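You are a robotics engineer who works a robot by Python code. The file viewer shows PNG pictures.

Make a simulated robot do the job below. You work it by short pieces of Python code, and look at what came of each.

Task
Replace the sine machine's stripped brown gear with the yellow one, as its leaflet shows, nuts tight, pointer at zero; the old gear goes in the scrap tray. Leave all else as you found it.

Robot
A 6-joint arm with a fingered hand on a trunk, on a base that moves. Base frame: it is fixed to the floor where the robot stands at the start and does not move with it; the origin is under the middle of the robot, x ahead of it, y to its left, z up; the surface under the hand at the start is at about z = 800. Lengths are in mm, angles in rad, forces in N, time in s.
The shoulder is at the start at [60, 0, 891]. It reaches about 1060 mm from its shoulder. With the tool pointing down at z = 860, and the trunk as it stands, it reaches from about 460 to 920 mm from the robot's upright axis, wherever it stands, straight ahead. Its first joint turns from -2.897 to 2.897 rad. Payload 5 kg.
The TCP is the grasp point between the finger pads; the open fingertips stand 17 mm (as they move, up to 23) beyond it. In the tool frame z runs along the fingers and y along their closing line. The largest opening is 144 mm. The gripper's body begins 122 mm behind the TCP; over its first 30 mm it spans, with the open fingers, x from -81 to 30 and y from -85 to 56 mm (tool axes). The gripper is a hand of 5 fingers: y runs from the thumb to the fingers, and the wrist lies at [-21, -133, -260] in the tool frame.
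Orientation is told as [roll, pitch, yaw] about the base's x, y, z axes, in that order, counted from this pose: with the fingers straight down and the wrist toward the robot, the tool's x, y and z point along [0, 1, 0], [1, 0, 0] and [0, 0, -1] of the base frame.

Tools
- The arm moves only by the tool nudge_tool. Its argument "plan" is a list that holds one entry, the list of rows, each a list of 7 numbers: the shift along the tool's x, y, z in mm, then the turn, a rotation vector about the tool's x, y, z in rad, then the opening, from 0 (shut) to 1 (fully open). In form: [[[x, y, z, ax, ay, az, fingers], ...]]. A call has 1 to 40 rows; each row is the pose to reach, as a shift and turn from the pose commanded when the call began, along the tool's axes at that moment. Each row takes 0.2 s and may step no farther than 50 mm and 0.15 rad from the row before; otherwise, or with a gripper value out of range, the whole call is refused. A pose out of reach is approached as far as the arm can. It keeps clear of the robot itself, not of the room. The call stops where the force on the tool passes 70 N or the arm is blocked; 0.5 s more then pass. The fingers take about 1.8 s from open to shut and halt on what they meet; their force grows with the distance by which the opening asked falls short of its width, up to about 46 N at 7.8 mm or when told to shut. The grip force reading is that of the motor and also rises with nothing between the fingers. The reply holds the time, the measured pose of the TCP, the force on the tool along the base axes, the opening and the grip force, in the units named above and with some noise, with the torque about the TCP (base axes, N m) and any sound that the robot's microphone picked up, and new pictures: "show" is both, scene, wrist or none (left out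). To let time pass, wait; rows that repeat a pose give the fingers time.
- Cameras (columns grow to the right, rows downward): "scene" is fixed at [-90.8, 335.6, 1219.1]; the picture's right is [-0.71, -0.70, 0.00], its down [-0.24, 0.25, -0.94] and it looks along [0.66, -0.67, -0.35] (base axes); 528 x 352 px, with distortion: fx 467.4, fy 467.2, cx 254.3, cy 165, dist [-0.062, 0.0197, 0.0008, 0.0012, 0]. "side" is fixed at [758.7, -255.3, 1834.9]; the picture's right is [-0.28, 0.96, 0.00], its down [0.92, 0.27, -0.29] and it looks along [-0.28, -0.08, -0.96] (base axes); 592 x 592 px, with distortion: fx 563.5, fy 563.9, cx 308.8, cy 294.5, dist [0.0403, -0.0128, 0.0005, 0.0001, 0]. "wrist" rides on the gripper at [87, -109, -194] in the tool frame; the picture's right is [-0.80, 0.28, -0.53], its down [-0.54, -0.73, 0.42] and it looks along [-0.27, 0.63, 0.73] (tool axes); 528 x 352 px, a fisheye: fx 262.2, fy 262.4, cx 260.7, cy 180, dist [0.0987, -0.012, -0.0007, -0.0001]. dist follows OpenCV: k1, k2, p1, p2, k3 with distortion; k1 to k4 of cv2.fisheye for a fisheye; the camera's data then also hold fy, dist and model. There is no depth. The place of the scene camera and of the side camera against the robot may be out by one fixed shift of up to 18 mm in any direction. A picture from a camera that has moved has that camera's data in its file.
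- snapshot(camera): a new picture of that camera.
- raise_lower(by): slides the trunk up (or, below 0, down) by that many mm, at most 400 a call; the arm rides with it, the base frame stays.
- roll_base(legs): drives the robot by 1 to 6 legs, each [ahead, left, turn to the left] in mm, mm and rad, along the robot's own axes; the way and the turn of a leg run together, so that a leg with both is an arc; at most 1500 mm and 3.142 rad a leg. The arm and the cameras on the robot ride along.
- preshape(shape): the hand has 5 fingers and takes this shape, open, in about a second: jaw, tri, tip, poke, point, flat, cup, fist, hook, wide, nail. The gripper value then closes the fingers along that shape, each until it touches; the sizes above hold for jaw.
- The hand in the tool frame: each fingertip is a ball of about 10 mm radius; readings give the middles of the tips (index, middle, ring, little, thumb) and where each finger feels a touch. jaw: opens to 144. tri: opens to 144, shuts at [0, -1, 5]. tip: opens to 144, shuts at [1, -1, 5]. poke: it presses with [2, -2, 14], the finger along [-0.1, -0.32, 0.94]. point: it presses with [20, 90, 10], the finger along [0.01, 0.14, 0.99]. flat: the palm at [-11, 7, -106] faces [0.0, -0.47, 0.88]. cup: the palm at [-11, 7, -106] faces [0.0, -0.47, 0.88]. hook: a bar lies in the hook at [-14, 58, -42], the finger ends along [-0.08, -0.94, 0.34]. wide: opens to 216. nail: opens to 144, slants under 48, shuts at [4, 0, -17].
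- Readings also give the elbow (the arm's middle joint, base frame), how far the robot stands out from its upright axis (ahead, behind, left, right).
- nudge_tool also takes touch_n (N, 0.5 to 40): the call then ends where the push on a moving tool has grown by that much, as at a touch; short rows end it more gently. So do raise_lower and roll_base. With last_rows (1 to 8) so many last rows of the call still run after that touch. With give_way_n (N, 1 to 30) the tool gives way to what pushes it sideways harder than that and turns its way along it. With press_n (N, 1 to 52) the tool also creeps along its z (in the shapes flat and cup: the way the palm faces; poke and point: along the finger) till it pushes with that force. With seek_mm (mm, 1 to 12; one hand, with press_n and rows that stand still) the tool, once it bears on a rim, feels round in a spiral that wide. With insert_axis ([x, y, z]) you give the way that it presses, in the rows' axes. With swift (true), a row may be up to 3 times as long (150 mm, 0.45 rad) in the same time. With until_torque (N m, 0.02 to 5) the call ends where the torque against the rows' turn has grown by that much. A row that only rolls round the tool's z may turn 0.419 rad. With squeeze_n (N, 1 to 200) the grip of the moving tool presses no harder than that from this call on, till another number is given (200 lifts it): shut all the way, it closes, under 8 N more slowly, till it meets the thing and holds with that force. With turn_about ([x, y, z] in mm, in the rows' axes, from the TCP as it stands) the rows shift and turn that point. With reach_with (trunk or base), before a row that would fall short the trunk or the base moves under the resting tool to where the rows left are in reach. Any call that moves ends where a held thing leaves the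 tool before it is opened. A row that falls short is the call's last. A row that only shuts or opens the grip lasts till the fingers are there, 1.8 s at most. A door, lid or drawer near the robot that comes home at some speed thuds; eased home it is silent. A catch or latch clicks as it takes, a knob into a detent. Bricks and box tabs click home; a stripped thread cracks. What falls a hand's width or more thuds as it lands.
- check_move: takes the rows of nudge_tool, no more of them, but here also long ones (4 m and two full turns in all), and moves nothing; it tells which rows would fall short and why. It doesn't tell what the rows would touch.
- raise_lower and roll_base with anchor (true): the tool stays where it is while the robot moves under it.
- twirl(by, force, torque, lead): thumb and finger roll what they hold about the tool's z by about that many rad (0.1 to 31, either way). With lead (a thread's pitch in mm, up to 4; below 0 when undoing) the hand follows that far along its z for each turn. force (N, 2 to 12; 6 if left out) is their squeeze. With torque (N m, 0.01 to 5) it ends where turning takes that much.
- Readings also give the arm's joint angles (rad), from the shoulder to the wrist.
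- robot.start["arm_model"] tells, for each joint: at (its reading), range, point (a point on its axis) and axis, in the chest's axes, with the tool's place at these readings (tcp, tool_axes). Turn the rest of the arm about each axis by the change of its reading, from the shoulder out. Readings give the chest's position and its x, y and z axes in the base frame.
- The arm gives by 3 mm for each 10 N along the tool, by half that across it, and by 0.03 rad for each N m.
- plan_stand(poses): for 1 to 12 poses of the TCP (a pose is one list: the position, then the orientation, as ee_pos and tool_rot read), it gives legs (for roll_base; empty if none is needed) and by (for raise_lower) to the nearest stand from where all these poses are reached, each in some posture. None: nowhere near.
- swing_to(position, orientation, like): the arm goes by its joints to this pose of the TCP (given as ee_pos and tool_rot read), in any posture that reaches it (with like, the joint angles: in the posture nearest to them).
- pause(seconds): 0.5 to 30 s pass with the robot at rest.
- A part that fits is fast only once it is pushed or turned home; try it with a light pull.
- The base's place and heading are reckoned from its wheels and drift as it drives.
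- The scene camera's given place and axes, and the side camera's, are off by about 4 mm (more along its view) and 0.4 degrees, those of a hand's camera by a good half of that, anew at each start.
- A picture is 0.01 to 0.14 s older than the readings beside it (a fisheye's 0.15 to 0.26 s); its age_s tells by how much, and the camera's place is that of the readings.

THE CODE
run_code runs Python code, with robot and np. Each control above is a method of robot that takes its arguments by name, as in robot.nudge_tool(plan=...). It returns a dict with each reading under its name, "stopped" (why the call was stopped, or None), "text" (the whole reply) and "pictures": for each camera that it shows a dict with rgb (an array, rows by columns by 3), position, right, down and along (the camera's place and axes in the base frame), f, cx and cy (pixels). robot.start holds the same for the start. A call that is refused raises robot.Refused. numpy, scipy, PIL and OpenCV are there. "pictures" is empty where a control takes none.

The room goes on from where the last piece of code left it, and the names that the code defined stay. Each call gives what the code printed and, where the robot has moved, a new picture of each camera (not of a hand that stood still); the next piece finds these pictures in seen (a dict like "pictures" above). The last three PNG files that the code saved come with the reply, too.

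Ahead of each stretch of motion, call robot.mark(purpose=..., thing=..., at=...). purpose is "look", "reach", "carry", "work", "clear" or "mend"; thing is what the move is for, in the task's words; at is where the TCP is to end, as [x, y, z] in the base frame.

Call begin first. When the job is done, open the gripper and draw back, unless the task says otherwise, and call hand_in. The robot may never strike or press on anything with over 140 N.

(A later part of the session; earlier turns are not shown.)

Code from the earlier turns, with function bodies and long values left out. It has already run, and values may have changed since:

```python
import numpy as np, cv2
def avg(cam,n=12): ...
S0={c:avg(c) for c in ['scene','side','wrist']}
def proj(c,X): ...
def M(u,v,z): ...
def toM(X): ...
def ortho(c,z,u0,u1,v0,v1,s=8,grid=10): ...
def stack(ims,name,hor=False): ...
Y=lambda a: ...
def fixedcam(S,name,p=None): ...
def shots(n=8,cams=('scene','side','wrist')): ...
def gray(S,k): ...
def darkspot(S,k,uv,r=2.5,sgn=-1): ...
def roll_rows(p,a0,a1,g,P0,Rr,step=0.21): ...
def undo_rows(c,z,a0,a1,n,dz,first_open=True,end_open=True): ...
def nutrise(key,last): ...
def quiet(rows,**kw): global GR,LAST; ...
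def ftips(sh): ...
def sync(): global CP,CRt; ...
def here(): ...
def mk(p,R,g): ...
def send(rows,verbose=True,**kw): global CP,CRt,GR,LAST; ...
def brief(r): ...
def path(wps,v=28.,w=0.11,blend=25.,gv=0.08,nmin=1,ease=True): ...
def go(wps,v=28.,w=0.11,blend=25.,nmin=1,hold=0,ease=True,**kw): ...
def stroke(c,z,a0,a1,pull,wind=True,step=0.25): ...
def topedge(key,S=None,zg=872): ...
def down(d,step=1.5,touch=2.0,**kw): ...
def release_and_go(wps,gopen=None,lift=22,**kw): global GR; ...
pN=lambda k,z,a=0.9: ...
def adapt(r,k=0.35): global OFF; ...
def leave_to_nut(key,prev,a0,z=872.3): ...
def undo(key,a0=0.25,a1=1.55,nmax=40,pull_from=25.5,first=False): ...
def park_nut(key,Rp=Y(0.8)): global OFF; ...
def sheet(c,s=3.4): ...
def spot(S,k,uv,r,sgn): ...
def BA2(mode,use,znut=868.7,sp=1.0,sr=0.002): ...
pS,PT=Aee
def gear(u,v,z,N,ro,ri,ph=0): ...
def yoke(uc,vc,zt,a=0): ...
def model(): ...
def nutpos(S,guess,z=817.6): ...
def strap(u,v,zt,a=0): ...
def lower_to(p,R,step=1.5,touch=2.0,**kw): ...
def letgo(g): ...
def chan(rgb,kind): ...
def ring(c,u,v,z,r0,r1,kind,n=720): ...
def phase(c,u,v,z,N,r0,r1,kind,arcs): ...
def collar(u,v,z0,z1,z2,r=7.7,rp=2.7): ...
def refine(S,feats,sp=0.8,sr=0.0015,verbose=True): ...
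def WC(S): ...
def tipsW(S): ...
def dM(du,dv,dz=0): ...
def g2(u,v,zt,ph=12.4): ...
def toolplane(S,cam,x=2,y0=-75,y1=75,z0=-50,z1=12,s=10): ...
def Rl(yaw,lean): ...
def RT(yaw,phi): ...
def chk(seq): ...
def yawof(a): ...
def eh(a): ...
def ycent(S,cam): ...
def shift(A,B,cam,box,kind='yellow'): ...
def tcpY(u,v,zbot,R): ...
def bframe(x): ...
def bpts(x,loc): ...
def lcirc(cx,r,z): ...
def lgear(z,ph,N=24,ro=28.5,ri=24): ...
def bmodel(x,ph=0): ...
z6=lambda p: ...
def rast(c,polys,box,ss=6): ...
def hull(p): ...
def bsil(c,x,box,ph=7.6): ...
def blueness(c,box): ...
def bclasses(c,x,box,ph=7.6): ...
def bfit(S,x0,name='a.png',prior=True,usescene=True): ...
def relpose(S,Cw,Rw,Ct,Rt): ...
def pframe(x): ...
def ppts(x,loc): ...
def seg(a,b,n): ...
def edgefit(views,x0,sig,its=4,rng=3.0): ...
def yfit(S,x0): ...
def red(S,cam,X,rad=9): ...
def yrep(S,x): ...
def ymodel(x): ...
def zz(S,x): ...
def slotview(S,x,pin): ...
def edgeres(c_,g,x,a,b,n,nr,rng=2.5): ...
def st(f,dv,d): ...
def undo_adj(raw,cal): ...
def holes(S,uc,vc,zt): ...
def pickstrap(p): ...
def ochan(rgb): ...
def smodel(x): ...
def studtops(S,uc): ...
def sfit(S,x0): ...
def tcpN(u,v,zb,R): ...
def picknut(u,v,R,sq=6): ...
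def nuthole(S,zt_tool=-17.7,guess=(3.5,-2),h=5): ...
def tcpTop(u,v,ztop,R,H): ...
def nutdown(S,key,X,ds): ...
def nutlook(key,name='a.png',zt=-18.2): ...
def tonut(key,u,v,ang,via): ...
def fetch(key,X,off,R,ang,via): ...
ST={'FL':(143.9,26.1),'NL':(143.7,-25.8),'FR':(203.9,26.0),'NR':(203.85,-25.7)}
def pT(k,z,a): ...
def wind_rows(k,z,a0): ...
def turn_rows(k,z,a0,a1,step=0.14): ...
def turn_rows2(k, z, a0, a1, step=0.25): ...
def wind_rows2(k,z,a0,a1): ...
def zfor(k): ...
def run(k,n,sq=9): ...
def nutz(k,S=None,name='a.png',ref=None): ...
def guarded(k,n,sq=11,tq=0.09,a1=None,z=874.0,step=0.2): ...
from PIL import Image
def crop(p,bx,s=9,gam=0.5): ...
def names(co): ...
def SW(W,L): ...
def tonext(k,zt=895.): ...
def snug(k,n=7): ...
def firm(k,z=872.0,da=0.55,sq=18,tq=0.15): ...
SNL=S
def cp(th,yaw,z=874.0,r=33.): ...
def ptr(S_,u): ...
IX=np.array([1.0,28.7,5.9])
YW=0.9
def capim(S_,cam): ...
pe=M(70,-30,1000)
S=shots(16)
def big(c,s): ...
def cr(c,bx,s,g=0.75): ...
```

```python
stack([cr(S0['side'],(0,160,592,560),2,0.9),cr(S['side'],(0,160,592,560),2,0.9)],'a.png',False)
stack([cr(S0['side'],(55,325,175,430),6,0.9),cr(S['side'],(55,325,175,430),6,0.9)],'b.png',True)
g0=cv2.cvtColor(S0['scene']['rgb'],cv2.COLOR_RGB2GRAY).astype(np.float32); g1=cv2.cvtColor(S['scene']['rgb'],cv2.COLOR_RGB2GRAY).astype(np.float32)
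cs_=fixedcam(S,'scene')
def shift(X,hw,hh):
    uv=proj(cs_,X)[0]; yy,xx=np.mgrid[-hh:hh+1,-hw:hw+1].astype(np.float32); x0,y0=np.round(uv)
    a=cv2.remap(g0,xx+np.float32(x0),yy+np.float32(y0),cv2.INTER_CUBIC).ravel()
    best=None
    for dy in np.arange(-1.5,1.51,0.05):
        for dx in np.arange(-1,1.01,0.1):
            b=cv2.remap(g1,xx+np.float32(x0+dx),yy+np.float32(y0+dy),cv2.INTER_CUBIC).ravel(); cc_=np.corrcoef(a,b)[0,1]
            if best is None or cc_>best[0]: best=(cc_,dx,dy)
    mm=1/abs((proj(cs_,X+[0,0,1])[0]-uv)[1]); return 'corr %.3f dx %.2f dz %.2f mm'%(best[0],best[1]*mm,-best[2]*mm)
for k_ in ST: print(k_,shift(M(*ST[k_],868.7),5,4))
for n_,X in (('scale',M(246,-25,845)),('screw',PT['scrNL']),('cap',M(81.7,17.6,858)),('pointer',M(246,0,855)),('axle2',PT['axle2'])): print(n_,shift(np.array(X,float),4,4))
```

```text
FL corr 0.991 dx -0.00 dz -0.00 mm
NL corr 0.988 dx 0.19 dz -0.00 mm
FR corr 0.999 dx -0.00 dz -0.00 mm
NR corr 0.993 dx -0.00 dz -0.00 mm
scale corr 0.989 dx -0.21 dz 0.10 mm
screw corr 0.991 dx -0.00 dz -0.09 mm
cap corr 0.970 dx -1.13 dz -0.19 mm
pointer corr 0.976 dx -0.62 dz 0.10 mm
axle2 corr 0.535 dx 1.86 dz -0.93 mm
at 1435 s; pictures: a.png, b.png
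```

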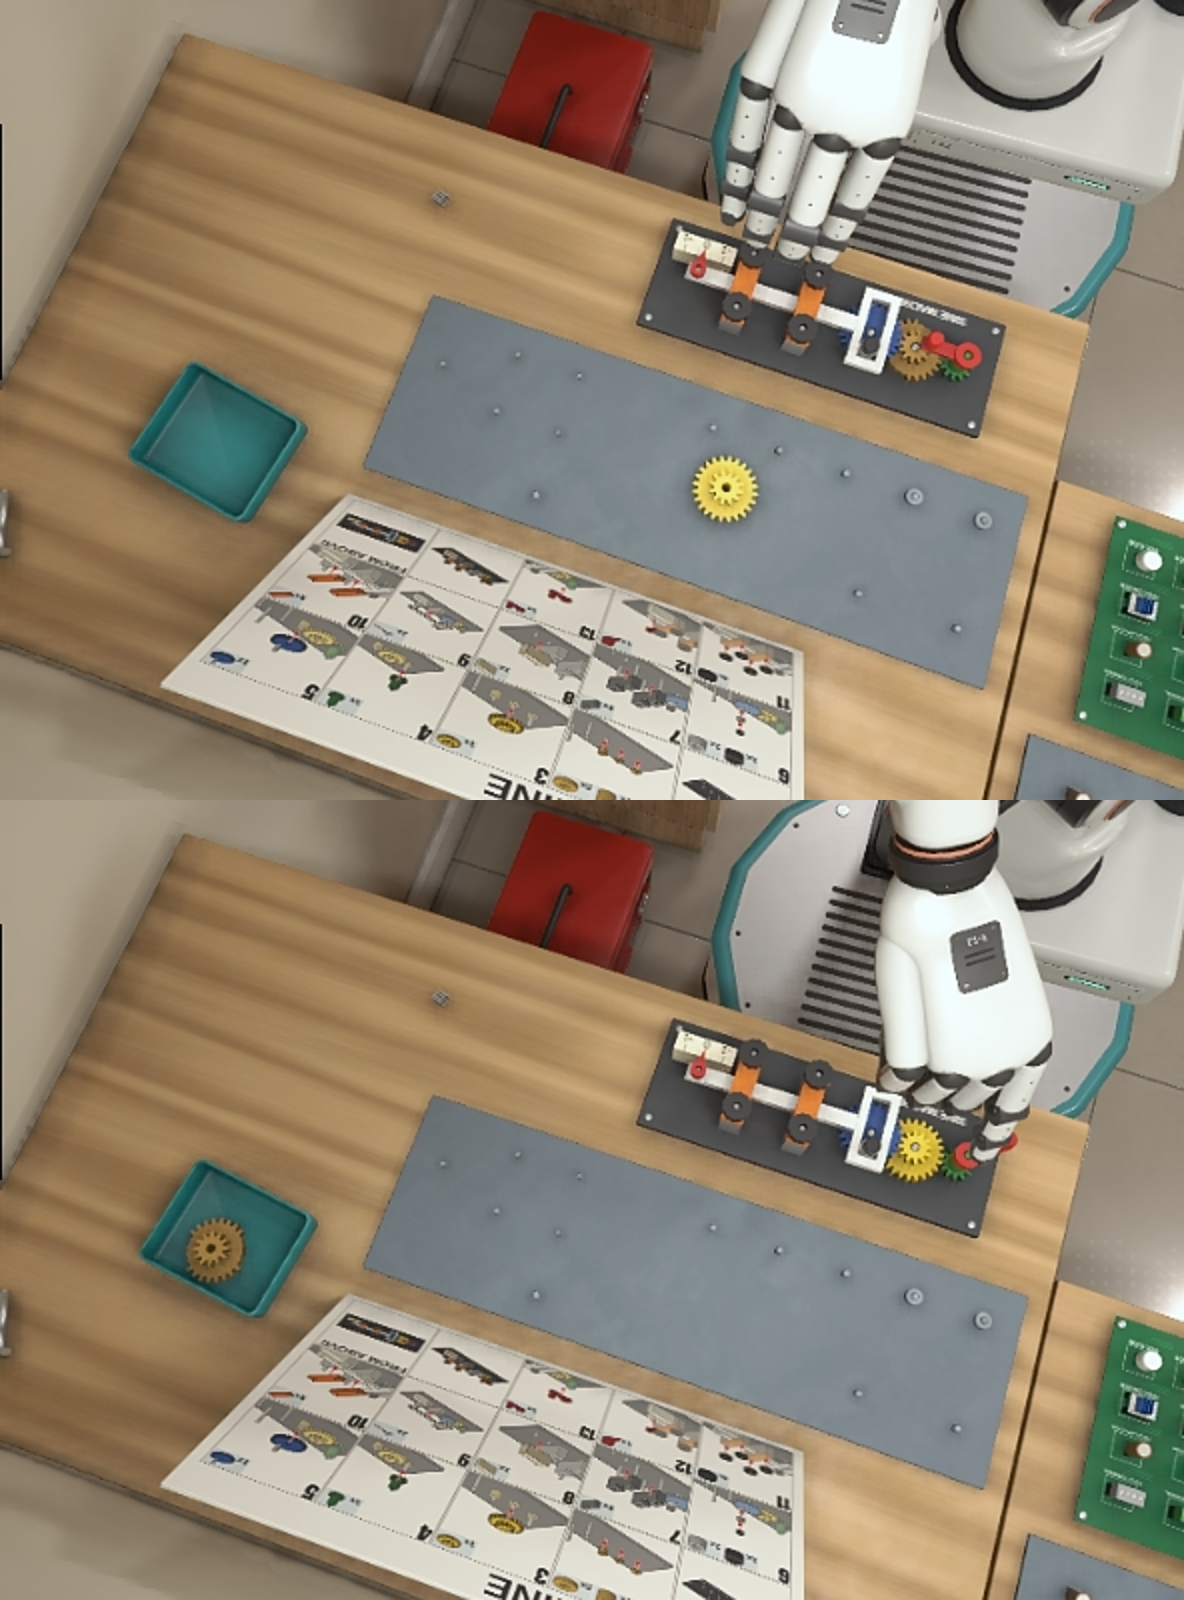

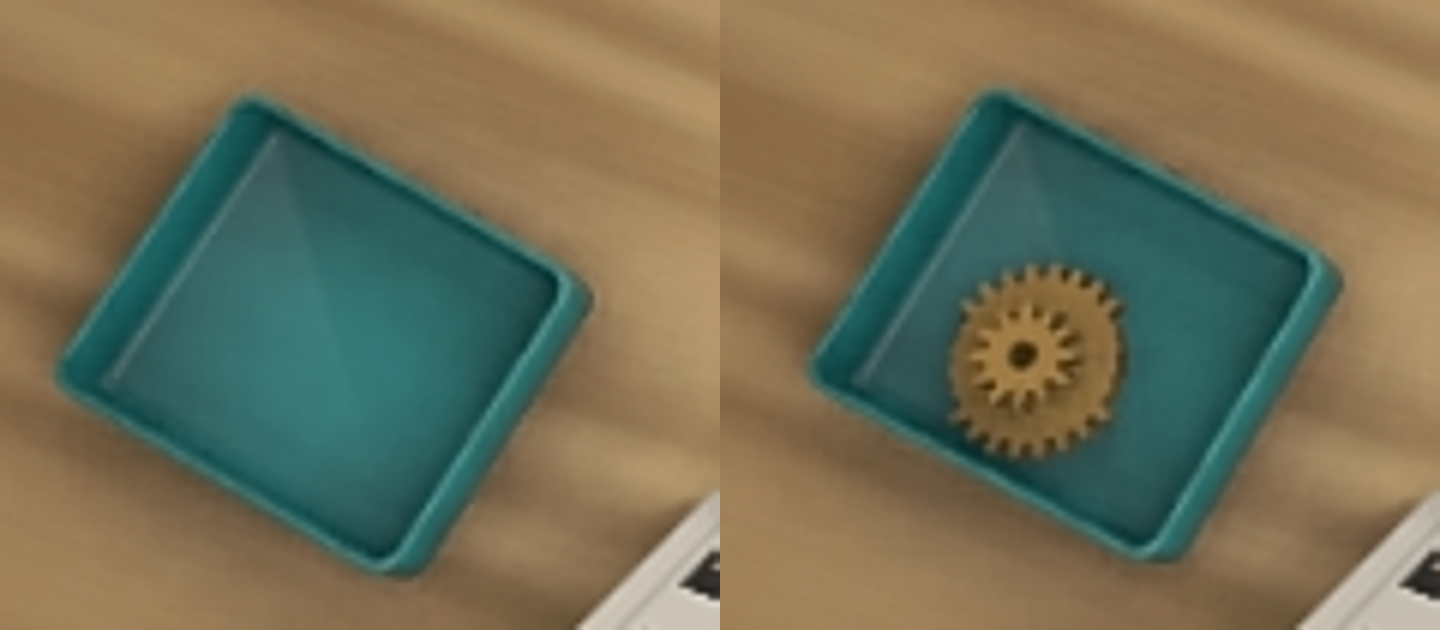

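Request:
hand_in()

```text
Handed in.
```

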